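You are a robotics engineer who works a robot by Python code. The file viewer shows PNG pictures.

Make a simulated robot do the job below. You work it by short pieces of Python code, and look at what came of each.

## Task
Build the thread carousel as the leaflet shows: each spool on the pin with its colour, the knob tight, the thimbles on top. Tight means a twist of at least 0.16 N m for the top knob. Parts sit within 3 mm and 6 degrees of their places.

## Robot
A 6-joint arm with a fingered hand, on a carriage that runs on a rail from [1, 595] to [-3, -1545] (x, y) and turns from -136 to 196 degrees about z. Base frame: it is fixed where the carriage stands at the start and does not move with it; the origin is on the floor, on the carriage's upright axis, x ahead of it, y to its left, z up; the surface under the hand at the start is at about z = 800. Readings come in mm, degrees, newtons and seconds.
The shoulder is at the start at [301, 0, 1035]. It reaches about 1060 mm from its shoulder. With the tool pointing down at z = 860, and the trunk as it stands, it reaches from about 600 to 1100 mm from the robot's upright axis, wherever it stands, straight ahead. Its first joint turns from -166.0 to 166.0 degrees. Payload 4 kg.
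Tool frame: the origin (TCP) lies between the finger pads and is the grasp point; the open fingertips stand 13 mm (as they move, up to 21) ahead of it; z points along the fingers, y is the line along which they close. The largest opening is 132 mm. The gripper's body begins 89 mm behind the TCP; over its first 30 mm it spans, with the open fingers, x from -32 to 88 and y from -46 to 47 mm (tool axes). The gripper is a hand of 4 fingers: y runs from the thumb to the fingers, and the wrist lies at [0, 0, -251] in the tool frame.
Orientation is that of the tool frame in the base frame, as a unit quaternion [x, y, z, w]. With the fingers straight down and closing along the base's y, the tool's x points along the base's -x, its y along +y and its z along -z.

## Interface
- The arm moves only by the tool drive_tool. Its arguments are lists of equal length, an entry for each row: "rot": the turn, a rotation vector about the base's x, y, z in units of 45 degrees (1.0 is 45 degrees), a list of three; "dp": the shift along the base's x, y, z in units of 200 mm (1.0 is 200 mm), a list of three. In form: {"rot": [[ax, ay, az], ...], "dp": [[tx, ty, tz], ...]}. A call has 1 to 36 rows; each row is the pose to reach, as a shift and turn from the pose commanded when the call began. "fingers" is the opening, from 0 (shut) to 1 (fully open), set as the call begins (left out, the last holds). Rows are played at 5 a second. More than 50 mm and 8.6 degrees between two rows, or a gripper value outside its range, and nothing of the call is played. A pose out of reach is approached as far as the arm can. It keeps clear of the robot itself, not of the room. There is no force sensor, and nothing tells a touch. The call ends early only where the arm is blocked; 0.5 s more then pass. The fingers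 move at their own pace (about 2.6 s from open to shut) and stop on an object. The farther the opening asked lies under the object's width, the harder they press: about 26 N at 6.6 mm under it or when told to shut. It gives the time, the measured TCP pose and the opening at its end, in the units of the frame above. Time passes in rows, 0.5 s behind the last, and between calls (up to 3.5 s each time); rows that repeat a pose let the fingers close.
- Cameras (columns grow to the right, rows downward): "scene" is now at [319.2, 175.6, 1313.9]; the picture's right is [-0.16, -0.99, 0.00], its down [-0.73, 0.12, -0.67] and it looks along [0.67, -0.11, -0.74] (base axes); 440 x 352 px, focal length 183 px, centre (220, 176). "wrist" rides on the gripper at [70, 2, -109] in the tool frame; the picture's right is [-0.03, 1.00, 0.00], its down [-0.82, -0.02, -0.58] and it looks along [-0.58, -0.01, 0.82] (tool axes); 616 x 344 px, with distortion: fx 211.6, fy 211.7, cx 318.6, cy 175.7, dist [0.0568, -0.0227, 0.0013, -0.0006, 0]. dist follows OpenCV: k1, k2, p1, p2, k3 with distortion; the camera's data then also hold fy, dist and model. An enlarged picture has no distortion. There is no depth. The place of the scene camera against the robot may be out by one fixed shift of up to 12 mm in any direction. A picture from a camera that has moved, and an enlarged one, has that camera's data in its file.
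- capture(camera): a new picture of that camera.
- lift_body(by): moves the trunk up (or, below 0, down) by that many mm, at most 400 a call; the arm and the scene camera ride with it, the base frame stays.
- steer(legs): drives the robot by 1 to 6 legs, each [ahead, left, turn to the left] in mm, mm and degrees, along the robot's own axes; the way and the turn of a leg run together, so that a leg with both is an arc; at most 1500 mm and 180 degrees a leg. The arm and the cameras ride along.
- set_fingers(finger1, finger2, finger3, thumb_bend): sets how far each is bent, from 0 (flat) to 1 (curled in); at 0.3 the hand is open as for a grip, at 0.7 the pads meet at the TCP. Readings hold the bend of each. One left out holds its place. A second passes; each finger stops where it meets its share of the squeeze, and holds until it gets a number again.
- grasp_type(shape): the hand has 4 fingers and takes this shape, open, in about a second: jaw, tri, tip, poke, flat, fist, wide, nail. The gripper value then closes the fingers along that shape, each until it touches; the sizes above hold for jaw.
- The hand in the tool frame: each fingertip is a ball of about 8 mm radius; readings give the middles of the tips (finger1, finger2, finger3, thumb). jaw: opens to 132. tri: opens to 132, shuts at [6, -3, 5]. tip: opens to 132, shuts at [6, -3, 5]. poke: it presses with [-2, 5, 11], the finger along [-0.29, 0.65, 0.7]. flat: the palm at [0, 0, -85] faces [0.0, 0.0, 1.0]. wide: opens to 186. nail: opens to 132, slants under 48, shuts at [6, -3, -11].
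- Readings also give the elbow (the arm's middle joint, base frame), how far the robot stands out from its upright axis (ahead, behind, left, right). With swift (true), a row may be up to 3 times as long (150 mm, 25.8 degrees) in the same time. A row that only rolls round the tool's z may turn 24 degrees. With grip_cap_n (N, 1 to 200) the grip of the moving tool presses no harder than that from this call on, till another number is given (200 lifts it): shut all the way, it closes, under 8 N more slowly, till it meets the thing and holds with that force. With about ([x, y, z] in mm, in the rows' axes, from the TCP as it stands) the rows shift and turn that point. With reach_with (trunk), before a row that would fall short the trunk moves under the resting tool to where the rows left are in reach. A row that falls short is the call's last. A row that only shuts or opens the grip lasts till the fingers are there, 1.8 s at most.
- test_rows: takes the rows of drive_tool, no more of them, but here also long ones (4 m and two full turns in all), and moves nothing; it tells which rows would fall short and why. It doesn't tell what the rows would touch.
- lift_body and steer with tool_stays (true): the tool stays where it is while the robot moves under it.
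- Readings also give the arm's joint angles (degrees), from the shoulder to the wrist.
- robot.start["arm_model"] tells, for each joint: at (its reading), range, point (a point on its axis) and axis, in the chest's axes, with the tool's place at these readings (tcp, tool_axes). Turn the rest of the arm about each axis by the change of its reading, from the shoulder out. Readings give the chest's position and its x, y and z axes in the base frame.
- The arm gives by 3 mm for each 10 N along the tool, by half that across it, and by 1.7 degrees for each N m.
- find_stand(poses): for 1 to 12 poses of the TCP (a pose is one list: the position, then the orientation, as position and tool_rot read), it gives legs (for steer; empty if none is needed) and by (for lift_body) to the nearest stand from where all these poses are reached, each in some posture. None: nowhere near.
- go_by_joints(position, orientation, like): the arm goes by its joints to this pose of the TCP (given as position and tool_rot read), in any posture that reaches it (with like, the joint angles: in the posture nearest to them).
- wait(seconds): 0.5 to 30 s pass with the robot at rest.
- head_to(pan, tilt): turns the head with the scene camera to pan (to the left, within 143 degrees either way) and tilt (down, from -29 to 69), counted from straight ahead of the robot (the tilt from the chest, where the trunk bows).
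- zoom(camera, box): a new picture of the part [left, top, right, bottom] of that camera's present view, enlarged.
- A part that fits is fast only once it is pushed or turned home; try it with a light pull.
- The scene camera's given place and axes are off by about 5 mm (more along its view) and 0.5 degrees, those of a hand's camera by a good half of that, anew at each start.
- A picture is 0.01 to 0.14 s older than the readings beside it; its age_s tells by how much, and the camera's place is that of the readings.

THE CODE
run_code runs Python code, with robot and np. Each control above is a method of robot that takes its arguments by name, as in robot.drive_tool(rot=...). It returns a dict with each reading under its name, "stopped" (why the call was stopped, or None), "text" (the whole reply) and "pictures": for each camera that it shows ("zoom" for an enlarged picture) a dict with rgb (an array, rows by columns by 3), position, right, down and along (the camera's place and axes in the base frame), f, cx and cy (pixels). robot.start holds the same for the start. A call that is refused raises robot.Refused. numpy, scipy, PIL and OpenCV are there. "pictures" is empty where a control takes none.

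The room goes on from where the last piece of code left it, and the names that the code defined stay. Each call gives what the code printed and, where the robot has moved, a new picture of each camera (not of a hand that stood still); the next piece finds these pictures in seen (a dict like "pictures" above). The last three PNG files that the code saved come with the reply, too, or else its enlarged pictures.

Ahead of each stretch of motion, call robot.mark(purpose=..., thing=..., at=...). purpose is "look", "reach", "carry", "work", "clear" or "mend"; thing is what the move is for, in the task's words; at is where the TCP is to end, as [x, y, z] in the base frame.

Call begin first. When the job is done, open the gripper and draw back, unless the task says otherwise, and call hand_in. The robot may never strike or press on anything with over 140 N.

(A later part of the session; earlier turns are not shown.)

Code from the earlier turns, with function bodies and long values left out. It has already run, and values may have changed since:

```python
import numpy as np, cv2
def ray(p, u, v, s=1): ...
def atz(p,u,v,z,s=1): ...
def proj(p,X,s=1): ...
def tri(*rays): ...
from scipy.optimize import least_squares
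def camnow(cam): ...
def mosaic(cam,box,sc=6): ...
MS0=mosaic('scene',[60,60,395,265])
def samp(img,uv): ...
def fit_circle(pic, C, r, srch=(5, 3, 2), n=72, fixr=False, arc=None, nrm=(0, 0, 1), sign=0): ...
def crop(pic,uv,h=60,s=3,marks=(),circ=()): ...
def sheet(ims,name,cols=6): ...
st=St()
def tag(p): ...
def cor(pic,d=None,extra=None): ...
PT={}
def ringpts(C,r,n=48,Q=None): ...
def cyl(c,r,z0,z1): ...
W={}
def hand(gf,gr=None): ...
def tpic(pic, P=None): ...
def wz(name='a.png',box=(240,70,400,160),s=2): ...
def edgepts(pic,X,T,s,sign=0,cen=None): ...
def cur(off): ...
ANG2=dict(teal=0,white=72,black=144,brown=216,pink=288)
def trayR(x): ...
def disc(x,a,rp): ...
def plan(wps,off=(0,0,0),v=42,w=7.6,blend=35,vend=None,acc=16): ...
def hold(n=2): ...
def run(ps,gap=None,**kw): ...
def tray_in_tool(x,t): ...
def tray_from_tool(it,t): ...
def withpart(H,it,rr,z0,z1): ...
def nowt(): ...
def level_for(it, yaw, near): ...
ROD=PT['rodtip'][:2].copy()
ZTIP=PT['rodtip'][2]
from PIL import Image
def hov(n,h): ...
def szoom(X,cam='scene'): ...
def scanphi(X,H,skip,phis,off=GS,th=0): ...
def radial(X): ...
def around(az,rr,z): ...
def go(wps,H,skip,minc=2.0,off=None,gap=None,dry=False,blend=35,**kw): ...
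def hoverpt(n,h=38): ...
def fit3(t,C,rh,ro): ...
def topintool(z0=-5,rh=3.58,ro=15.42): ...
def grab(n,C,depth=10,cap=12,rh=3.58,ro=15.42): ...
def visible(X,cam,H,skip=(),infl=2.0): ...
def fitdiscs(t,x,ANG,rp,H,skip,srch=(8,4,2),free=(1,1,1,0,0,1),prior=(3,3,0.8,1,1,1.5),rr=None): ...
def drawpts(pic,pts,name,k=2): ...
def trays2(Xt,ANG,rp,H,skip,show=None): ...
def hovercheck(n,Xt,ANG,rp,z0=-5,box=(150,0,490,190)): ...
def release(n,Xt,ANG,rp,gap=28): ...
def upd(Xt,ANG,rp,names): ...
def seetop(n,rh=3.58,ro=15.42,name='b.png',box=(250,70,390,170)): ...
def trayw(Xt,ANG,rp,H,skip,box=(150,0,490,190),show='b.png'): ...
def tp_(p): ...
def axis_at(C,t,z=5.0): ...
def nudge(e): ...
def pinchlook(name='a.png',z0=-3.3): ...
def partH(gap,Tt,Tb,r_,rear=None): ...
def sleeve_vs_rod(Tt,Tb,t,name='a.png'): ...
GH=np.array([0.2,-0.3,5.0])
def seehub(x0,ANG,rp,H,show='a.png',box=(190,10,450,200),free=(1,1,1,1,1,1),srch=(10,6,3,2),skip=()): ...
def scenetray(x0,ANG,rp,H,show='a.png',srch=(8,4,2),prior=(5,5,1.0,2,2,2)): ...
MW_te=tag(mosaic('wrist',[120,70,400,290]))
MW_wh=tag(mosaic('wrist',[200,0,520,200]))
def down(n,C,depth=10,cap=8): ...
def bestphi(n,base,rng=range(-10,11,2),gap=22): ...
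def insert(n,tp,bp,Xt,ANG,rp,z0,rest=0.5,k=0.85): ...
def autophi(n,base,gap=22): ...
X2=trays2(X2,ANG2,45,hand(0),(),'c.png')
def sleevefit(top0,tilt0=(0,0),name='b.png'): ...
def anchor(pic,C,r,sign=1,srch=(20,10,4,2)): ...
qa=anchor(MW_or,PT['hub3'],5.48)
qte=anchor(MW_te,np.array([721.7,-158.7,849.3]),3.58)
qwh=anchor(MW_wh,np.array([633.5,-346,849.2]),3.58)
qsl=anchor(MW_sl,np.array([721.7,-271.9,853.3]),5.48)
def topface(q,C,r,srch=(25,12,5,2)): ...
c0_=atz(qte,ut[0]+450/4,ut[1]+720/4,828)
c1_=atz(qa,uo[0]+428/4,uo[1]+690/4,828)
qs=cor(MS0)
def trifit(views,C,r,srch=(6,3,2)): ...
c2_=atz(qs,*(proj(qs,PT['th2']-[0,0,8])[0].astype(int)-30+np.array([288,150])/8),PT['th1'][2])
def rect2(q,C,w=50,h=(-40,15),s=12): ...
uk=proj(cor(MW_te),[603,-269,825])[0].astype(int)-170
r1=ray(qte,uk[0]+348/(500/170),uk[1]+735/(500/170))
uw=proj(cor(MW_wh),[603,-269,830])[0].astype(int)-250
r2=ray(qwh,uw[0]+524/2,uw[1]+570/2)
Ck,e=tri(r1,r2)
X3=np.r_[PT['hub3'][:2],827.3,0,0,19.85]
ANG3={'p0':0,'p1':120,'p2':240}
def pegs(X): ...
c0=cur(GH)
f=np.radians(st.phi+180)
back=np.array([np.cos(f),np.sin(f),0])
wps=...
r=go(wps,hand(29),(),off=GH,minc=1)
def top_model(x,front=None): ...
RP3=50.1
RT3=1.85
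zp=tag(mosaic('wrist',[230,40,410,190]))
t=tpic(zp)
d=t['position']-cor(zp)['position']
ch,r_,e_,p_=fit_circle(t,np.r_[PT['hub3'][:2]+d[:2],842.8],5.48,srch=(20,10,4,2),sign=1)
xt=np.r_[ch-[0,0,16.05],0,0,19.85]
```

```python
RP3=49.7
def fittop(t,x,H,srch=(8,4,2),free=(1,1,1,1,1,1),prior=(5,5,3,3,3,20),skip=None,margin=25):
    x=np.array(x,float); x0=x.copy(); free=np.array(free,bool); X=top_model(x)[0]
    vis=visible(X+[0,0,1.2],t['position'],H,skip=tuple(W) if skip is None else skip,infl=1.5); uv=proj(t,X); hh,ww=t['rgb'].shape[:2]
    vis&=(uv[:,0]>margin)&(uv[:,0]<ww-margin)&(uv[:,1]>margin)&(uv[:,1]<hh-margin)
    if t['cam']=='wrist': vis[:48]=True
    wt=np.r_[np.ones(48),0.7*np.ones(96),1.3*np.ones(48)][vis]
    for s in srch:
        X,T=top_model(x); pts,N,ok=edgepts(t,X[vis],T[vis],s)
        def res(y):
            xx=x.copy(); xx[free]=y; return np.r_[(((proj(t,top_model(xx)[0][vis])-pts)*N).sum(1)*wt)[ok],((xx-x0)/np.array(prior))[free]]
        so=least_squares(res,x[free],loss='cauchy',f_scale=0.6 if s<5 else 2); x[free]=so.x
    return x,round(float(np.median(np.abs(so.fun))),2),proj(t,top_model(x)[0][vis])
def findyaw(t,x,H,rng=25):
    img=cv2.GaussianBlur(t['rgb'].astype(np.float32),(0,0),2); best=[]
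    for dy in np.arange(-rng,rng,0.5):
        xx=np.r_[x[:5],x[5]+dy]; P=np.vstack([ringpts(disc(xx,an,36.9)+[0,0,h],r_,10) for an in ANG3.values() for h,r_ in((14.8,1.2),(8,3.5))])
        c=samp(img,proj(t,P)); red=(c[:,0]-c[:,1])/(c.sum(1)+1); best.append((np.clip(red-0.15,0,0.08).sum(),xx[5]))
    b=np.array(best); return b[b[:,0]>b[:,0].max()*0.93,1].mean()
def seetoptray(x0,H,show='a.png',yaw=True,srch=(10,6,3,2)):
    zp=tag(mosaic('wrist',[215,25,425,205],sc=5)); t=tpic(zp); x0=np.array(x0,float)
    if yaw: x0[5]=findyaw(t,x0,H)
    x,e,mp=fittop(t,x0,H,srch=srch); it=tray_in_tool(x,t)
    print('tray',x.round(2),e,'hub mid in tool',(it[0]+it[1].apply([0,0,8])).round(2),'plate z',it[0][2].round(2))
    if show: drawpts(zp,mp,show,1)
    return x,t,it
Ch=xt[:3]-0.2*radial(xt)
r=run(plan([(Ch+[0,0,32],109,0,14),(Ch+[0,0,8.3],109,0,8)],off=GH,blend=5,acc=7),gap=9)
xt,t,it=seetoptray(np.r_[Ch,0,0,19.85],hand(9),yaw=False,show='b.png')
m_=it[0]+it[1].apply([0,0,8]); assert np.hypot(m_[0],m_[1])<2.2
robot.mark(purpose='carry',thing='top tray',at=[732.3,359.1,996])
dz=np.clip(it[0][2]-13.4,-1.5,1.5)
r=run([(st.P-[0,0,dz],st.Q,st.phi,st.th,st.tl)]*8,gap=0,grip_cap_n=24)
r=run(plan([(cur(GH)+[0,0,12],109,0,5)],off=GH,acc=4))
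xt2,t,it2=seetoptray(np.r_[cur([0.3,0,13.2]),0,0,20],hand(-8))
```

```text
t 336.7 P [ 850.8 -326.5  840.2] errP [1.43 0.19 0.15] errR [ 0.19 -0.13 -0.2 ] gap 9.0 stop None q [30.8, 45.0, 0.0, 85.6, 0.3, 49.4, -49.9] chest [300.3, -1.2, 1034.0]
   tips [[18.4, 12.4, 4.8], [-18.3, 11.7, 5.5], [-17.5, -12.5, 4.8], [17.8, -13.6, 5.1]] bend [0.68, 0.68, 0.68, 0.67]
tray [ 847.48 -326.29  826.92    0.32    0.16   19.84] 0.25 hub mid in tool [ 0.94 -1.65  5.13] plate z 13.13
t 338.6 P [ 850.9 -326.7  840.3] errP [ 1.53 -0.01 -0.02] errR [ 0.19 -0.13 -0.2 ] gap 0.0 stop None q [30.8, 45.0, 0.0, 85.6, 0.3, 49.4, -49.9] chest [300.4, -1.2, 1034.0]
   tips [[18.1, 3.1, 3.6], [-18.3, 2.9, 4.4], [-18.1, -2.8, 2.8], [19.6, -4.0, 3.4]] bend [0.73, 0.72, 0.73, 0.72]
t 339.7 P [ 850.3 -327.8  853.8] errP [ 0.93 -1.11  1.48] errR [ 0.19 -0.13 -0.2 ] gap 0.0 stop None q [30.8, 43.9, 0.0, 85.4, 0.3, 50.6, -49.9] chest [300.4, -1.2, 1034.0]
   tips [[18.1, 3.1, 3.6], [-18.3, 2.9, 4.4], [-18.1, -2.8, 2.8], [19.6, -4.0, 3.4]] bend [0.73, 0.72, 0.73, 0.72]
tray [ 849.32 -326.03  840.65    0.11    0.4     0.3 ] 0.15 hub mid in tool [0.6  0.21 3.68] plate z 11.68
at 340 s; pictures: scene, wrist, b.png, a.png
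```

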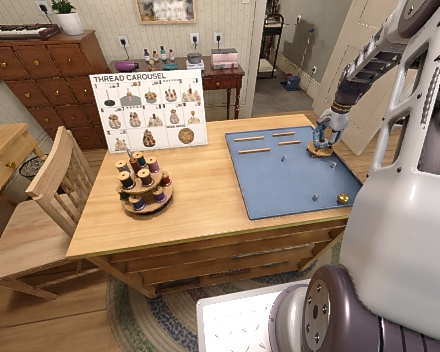

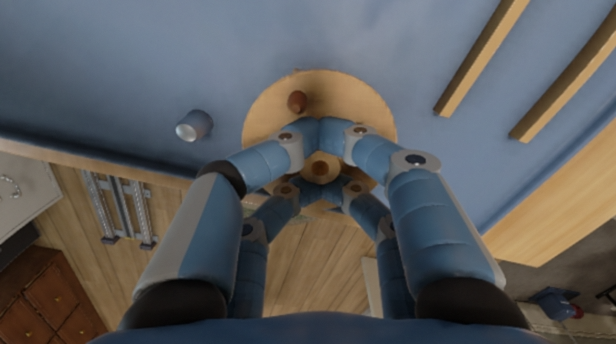

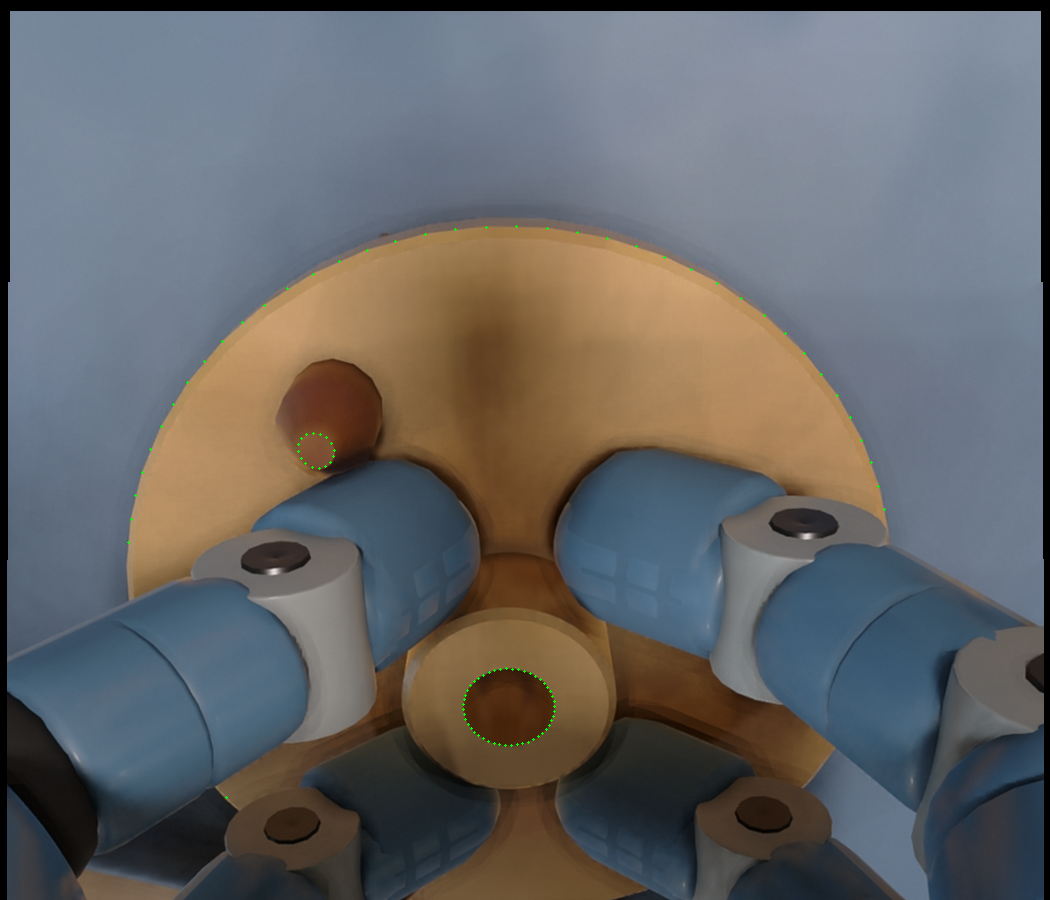

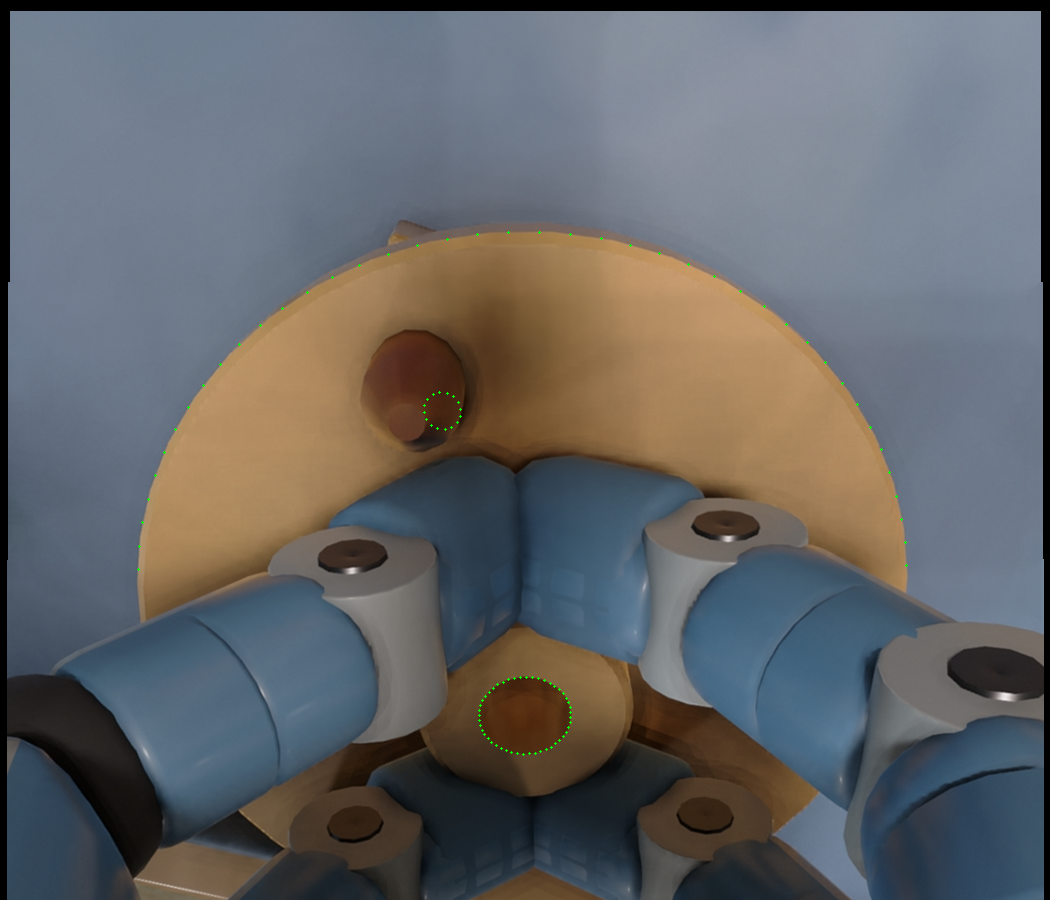

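```python
xt2,t,it2=seetoptray(np.r_[xt2[:5],5.8],hand(-8),yaw=False,show='c.png',srch=(6,3,2))
for n in ANG3: W.pop('peg_'+n)
W.pop('hub3'); W.pop('hub3plate')
IT=it2; OFF=IT[0]+IT[1].apply([0,0,-8]); ph,tl=level_for(IT,60.8,150); print(ph,tl)
b0=cur(OFF); tgt=np.r_[ROD,ZTIP+7]-1.0*radial(np.r_[ROD,0])
H=withpart(hand(-8),IT,50,-6,0)
r=go([(b0+[-2,12,70],111,0,25),(np.r_[762,230,1035],ph-8,0,38),(tgt+[2,-8,14],ph,0,22,tl),(tgt,ph,0,10,tl)],H,(),off=OFF,acc=10,v=40,w=6,blend=45)
xt3,t,it3=seetoptray(tray_from_tool(IT,nowt()),hand(-8),yaw=False,show='b.png')
def scenetop(x0,H,show='a.png',srch=(6,3,2),prior=(5,5,0.4,1,1,3),skip=None):
    s=szoom(x0[:3]); q=cor(s); xs,e,mp=fittop(q,x0,H,srch=srch,prior=prior,margin=3,skip=skip)
    print('scene',xs.round(2),e,len(mp),'bottom',(xs[:3]+trayR(xs).apply([0,0,-8])).round(2))
    if show: Image.fromarray(crop(s,proj(q,x0[:3])[0],130,4,[mp])).save(show)
    return xs
xs=scenetop(np.r_[xt3[:3]+0.8*radial(xt3)+[0,0,0.5],xt3[3:]],hand(-8))
```

```text
tray [ 849.3  -326.01  840.64    0.24    0.48    6.16] 0.22 hub mid in tool [0.61 0.21 3.68] plate z 11.68
163.40142077474266 [ 0.40452736 -0.43642959]
27 rows; end q [-40.  23.  92.   0.  65. -34.] margins [124.  75.  40. 164.  49. 121.] max step 4.0
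[(10.1, 'part', 'rod', 80), (17.2, 'f1', 'rod', 80), (17.4, 'th', 'rod', 80), (17.5, 'f2', 'rod', 80), (17.7, 'f3', 'rod', 80)]
t 345.6 P [ 733.7  357.6 1040.4] errP [ 1.69 -0.5   0.98] errR [ 0.47  0.08 -0.31] gap 0.0 stop None q [-39.5, 22.6, 0.0, 91.9, 0.5, 64.8, -33.9] chest [300.3, -1.2, 1034.0]
   tips [[18.1, 3.1, 3.6], [-18.3, 2.9, 4.4], [-18.1, -2.8, 2.8], [19.6, -4.0, 3.4]] bend [0.73, 0.72, 0.73, 0.72]
tray [ 731.6   358.65 1027.66    0.28    0.27   60.64] 0.23 hub mid in tool [0.51 0.33 3.76] plate z 11.76
scene [ 736.45  360.29 1025.66    0.91   -0.58   59.39] 0.4 102 bottom [ 736.53  360.42 1017.66]
at 346 s; pictures: scene, wrist, c.png, b.png, a.png
```

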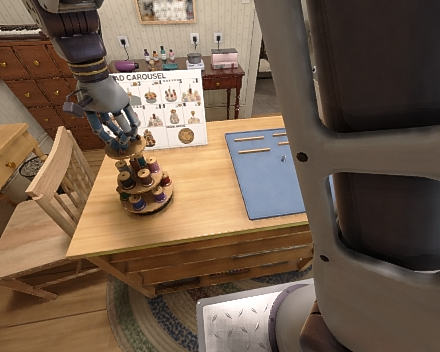

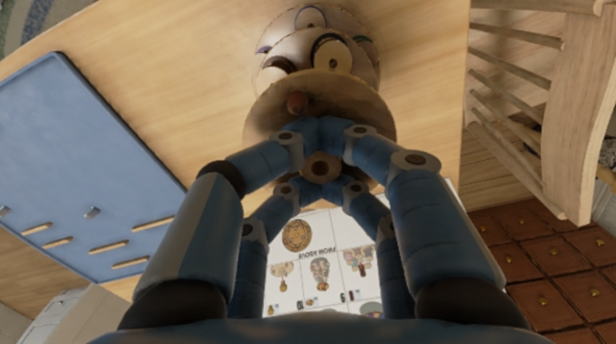

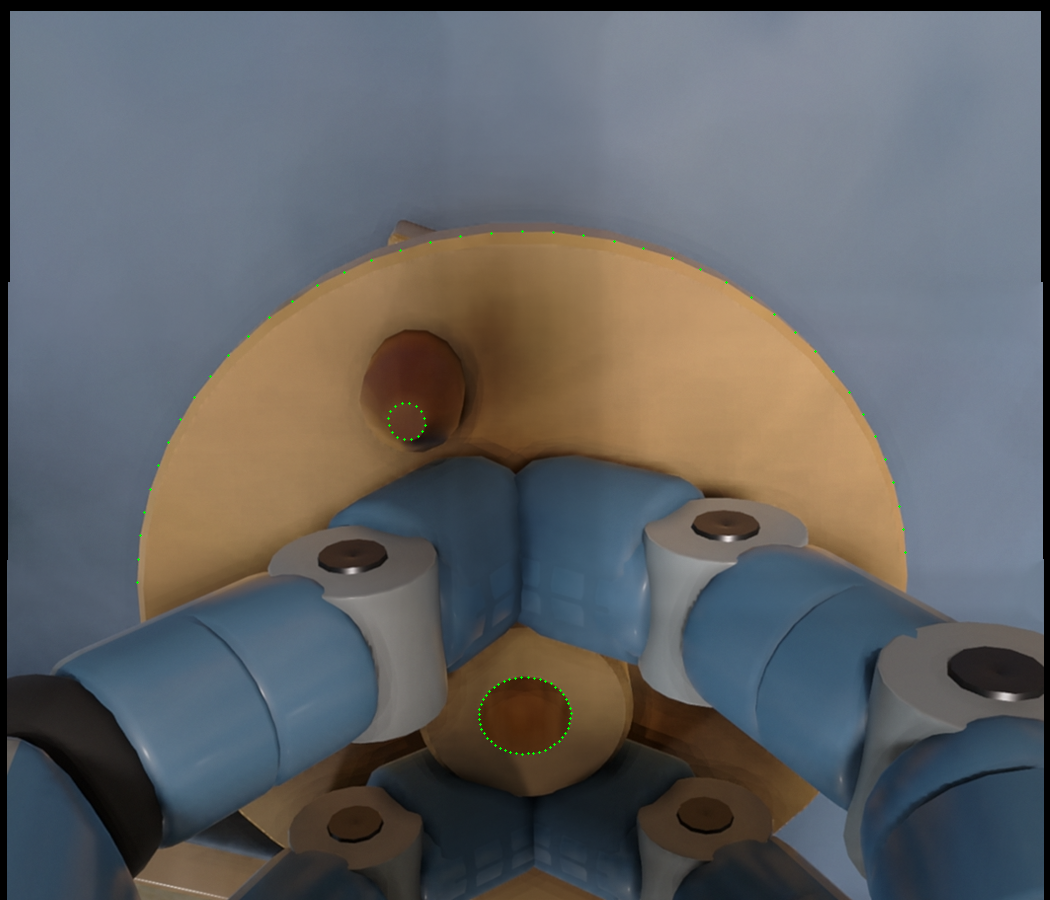

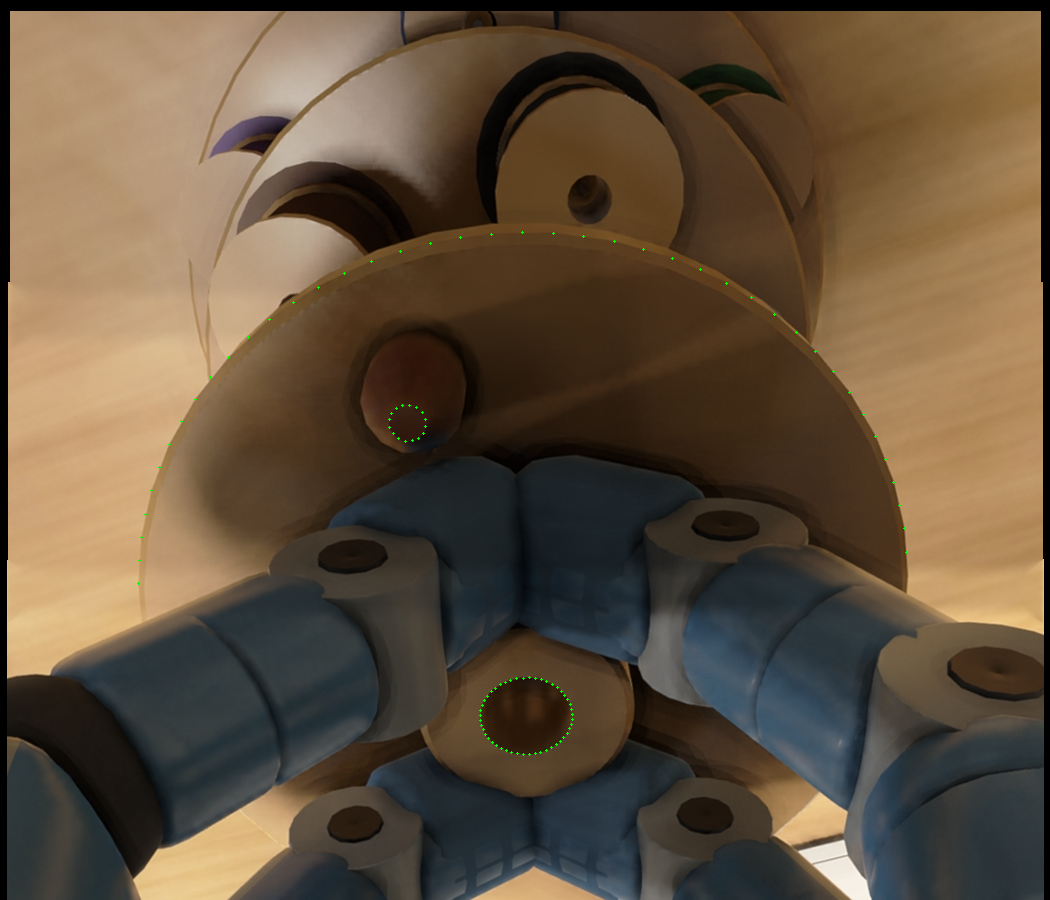

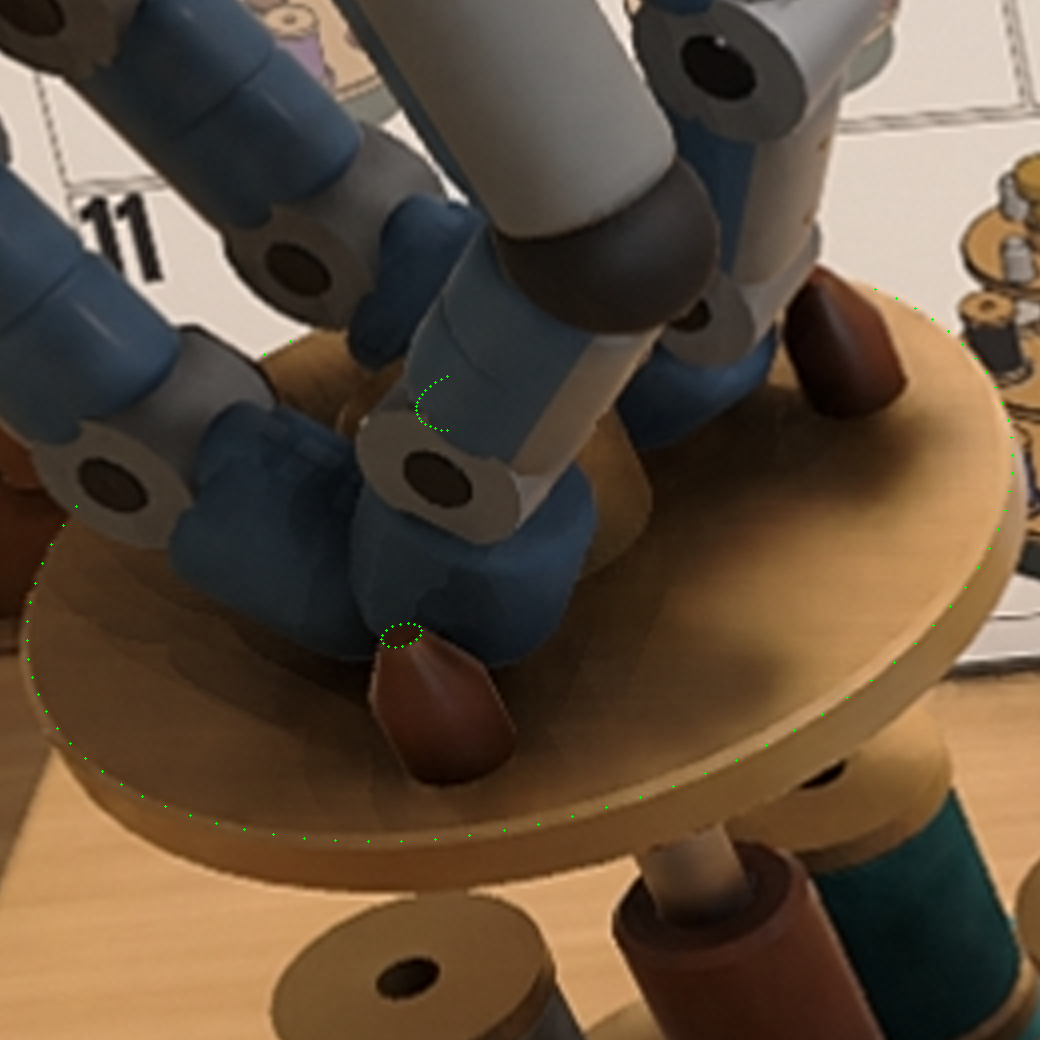

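```python
Hh=hand(-8); Hh['part']=np.array([np.r_[it3[0]+[u,v,3],8] for u in np.arange(-44,45,8) for v in np.arange(-44,45,8) if np.hypot(u,v)<45])
xw,tt=trayw(X2,ANG2,45,Hh,(),box=(230,0,410,100),show='c.png'); trk=X2[:3]-xw[:3]
print('by wrist',(xt3[:3]+trk+trayR(xt3).apply([0,0,-8])).round(2))
xs=scenetop(np.r_[xt3[:3]+trk,xt3[3:]],hand(-8),prior=(5,5,0.01,0.05,0.05,3))
```

```text
tray(cmd) [731.21 357.61 912.96  -0.08  -0.13   1.31] 0.23 63 tracking [1.55 0.83 0.15]
by wrist [ 733.11  359.52 1019.81]
scene [ 732.7   358.87 1027.81    0.28    0.26   60.16] 0.62 103 bottom [ 732.67  358.91 1019.81]
at 346 s; pictures: c.png, a.png
```

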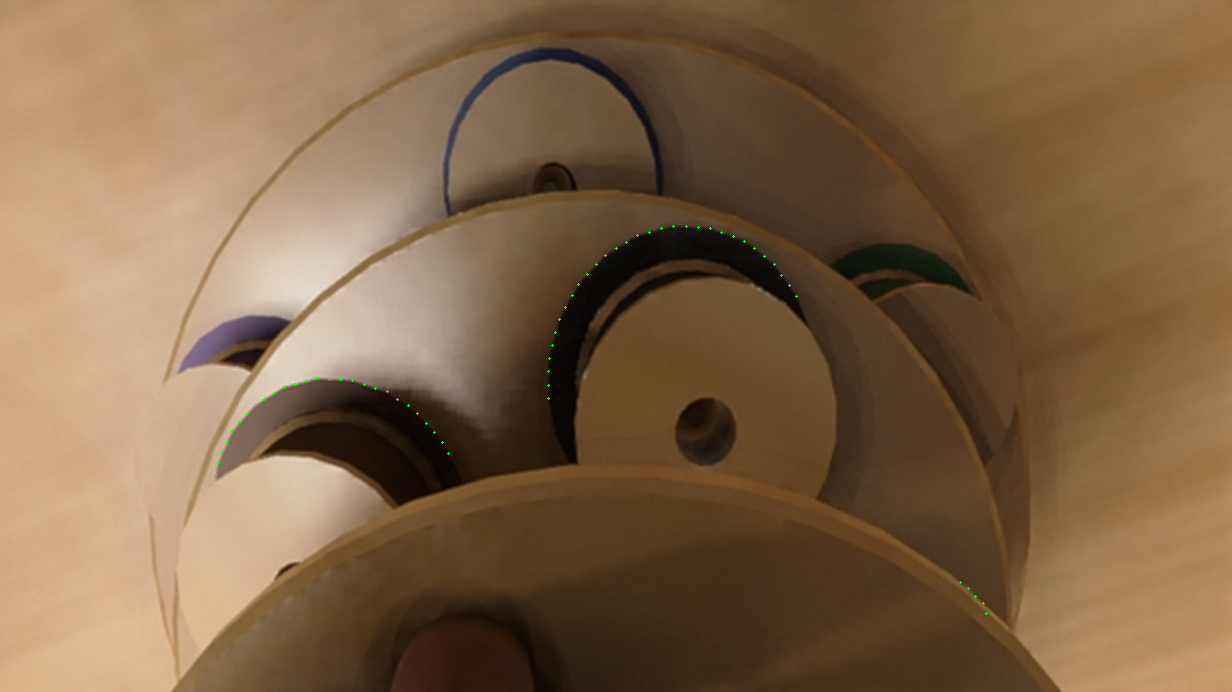

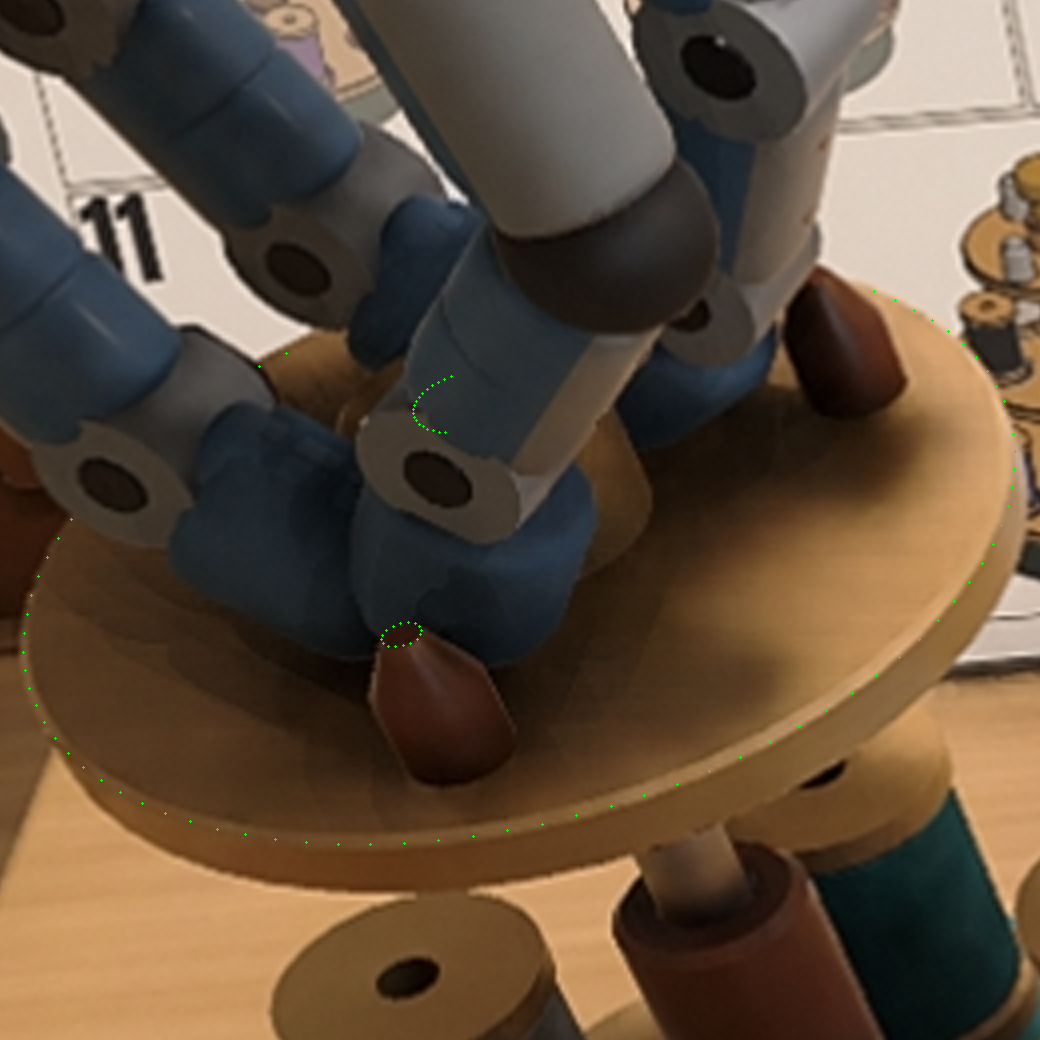

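```python
IT=it3; OFF=IT[0]+IT[1].apply([0,0,-8]); ph,tl=level_for(IT,60.6,163); print(ph,tl)
b0=cur(OFF); ex=np.array([-0.6,-0.25,0])
r=run(plan([(b0+ex-[0,0,4.5],ph,0,4,tl),(b0+ex-[0,0,28],ph,0,4.5,tl),(b0+ex-[0,0,45.2],ph,0,6,tl)],off=OFF,blend=1.5,acc=5,vend=1))
xt3,t,it4=seetoptray(tray_from_tool(IT,nowt()),hand(-8),yaw=False,show='b.png')
xs=scenetop(np.r_[ROD,982.8,0,0,60.6],hand(-8),prior=(0.05,0.05,3,0.5,0.5,3))
```

```text
163.05932225889225 [ 0.41552637 -0.54914098]
t 348.0 P [732.3 357.8 995.7] errP [ 0.93 -0.04  1.48] errR [-0.16 -0.07  0.14] gap 0.0 stop None q [-39.8, 24.6, 0.0, 95.9, -0.3, 58.7, -33.3] chest [300.3, -1.2, 1034.0]
   tips [[18.1, 3.1, 3.6], [-18.1, 4.0, 3.8], [-18.1, -2.8, 2.8], [19.6, -4.0, 3.4]] bend [0.73, 0.72, 0.73, 0.72]
tray [730.95 358.91 982.69  -1.61  -0.17  62.25] 0.69 hub mid in tool [0.83 1.08 3.53] plate z 11.53
scene [732.28 358.22 983.82   0.16  -0.79  60.47] 0.37 109 bottom [732.39 358.24 975.83]
at 348 s; pictures: scene, wrist, b.png, a.png
```

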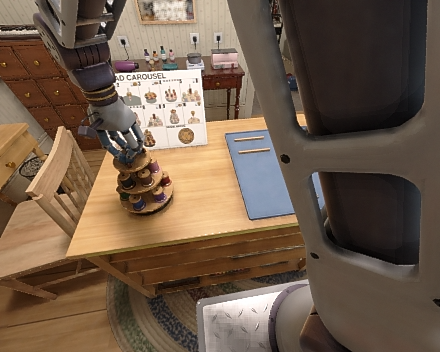

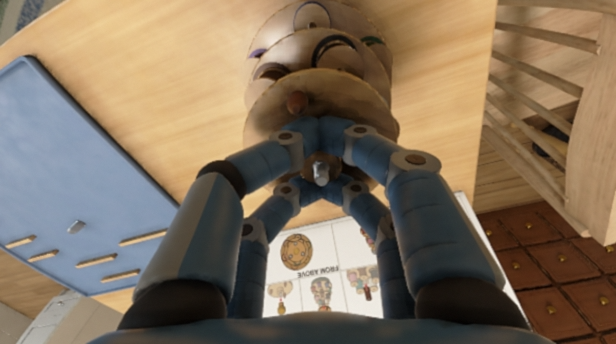

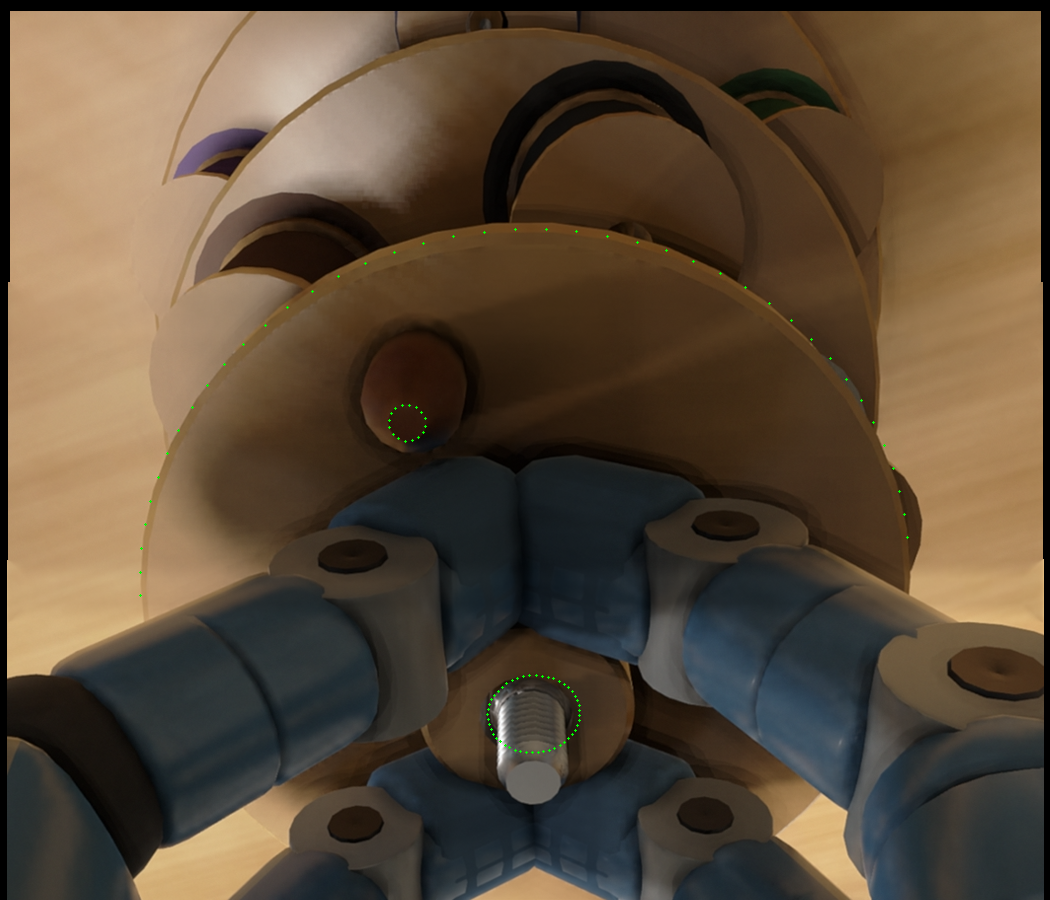

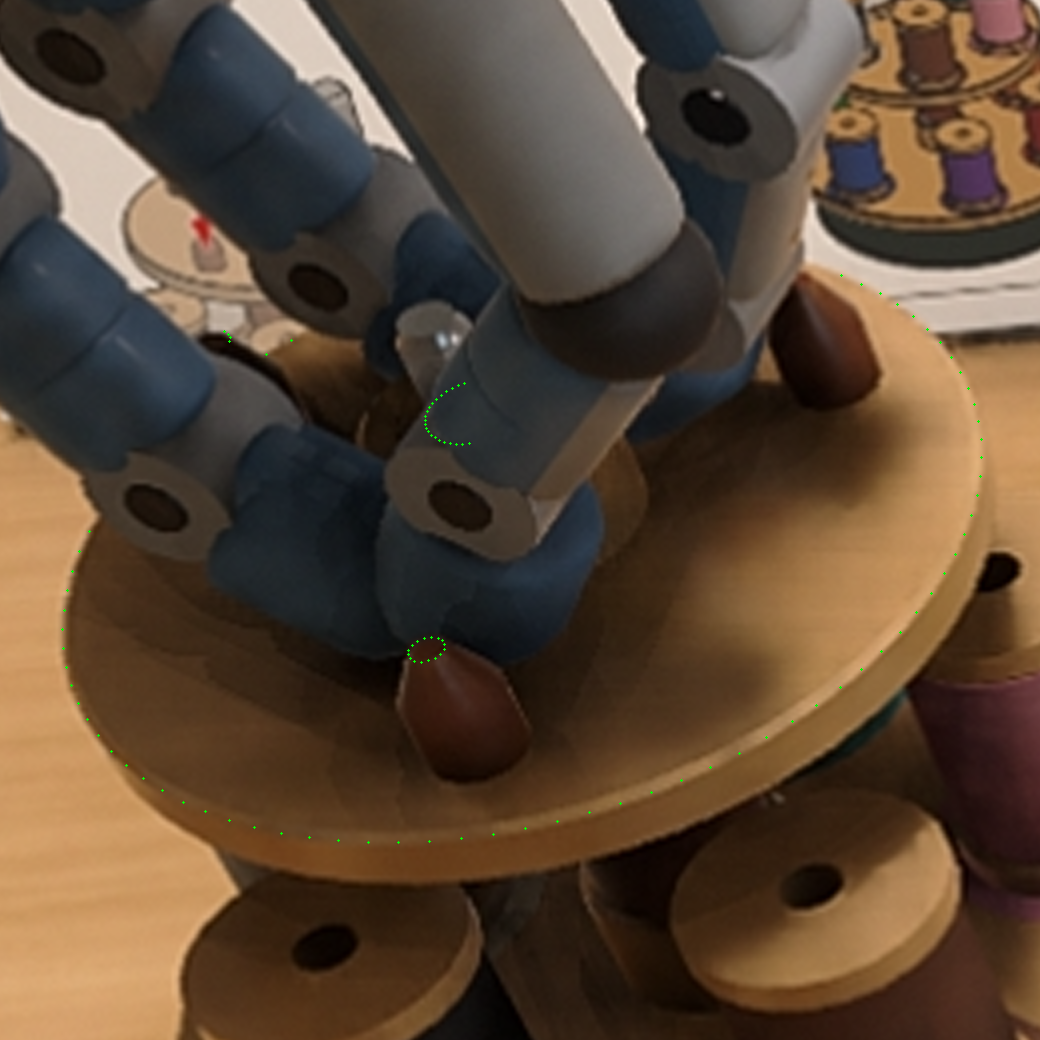

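```python
robot.mark(purpose='clear',thing='top tray',at=(st.P+[0,0,45]).round(1).tolist())
r=run(hold(1),gap=4)
xs=scenetop(np.r_[ROD,983.3,0,0,60.6],hand(4),prior=(0.3,0.3,3,0.5,0.5,6))
z=wz('b.png',box=(220,50,420,220),s=1)
```

```text
t 349.1 P [732.6 356.7 996.3] errP [ 1.23 -1.14  2.08] errR [-0.05 -0.09  0.14] gap 3.8 stop None q [-39.8, 24.6, 0.0, 95.9, -0.3, 58.8, -33.3] chest [300.3, -1.2, 1034.0]
   tips [[17.3, 10.2, 5.6], [-18.0, 10.9, 6.0], [-17.2, -9.9, 6.0], [19.1, -9.5, 5.0]] bend [0.69, 0.68, 0.68, 0.69]
scene [732.24 358.56 982.73   0.04  -0.04  59.94] 0.39 123 bottom [732.24 358.56 974.73]
at 349 s; pictures: scene, wrist, a.png, b.png
```

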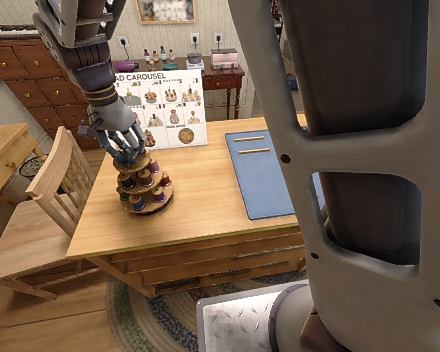

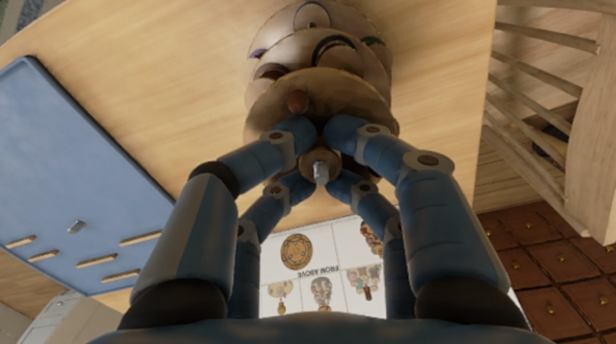

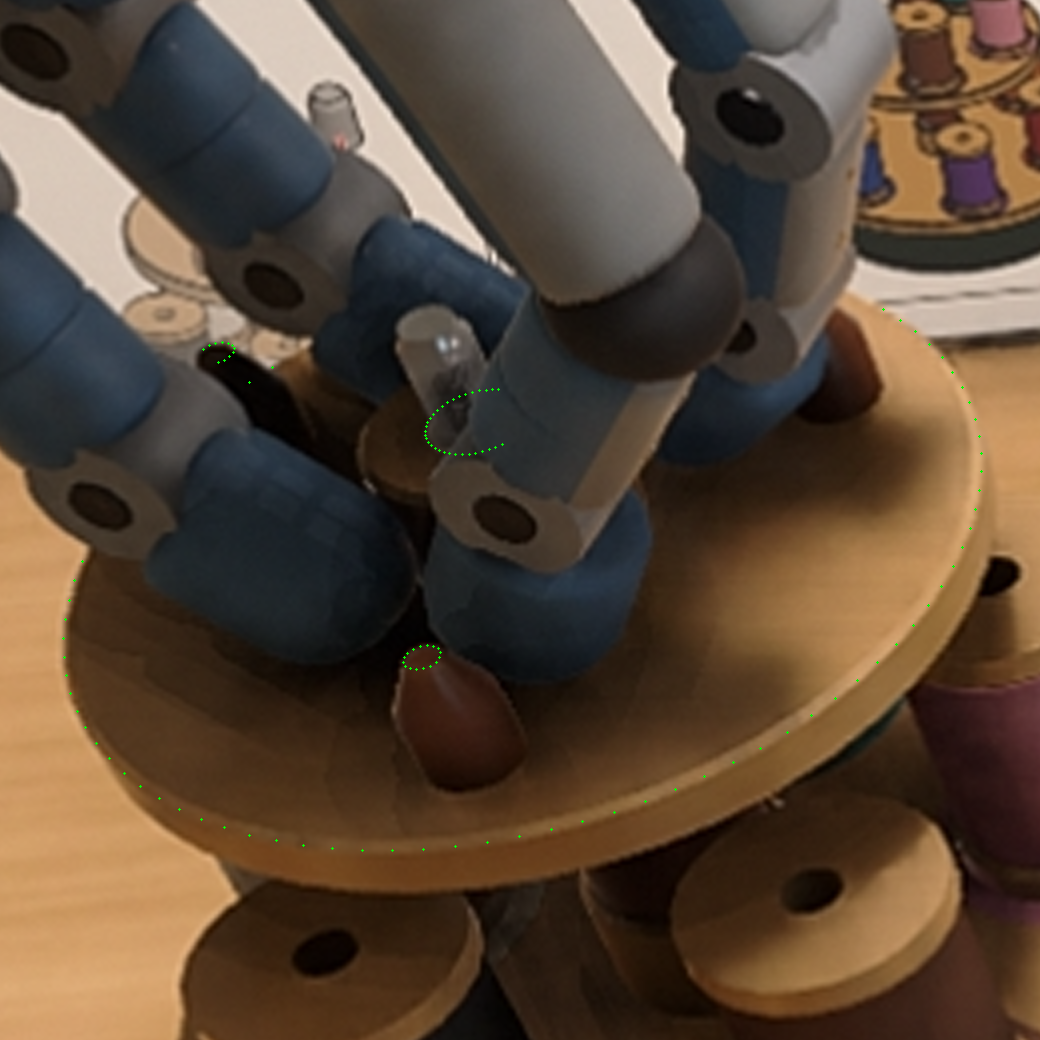

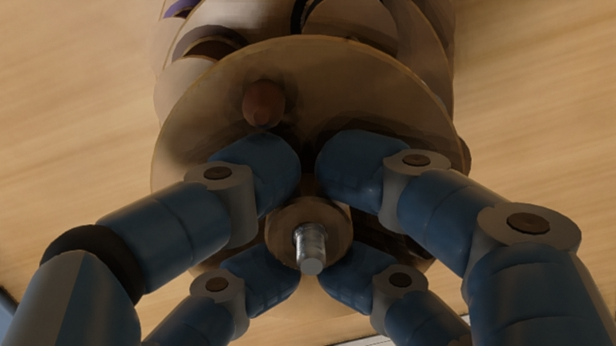

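```python
X3=np.array([732.4,358.8,982.8,0,0,60.0]); pegs(X3); W['tray3']=[cyl(X3,49.7,976.8,982.8),cyl(X3,12.3,982,998.8)]
r=run(plan([(cur(GH)+[0,0,30],st.phi,0,12,(0,0))],off=GH,acc=10,vend=8))
robot.mark(purpose='reach',thing='knob',at=[605.5,-272.2,834])
c0=cur(GH)
r=go([(c0+[0,0,22],st.phi,0,14),(c0+[-14,-80,24],st.phi+6,0,35),(hoverpt('knob',85),203,0,42),(hoverpt('knob',32),205,0,22)],hand(30),(),off=GH,gap=30,minc=0)
zp=wz(None,(265,80,375,175)); t=tpic(zp); d=t['position']-cor(zp)['position']
ck,rk,ek,pk=fit_circle(t,np.r_[PT['knob'][:2]+d[:2],840.2],6.1,srch=(14,8,4,3)); print(ck,rk,ek)
drawpts(zp,np.vstack([pk,proj(t,ringpts(ck-[0,0,5.5],15,36)),proj(t,ringpts(ck-[0,0,17.5],15,36)),proj(t,ringpts(ck-[0,0,33],8.8,36))]),'a.png',2)
X3=scenetop(X3,hand(30),prior=(0.5,0.5,0.5,0.5,0.5,6),show='b.png')
s=szoom(np.array([1055,180,940.])); Image.fromarray(s['rgb']).resize((1320,1056),Image.LANCZOS).save('c.png')
```

```text
t 350.3 P [ 731.5  356.4 1024.5] errP [ 0.08 -1.48  0.29] errR [-0.26 -0.19  0.03] gap 3.8 stop None q [-39.7, 23.5, 0.0, 93.0, -0.3, 63.6, -33.3] chest [300.4, -1.2, 1034.0]
   tips [[17.3, 10.2, 5.6], [-18.0, 10.9, 6.0], [-17.2, -9.9, 6.0], [19.1, -9.5, 5.0]] bend [0.69, 0.69, 0.68, 0.69]
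21 rows; end q [  42.   18.  129.    0.   33. -157.] margins [122.  85.  15. 164.  49.  15.] max step 8.7
[(17.3, 'f2', 'rod', 0), (17.9, 'f1', 'rod', 0), (17.9, 'f3', 'peg_p2', 0), (19.5, 'f3', 'rod', 0), (20.0, 'th', 'rod', 0)]
t 354.9 P [ 604.8 -269.5  878.8] errP [0.23 1.47 1.23] errR [ 0.09  0.14 -0.4 ] gap 28.7 stop None q [41.6, 18.3, 0.0, 129.1, 0.0, 32.9, -156.2] chest [300.3, -1.2, 1034.0]
   tips [[17.3, 22.3, 4.6], [-17.7, 23.0, 6.2], [-18.1, -23.3, 4.9], [18.6, -23.4, 5.1]] bend [0.61, 0.61, 0.61, 0.61]
[ 603.95980171 -273.47472649  840.2       ] 5.810301804303782 0.4347921978973225
scene [732.33 358.42 982.9   -0.14  -0.31  60.29] 0.29 192 bottom [732.37 358.4  974.9 ]
at 355 s; pictures: scene, wrist, a.png, b.png, c.png
```

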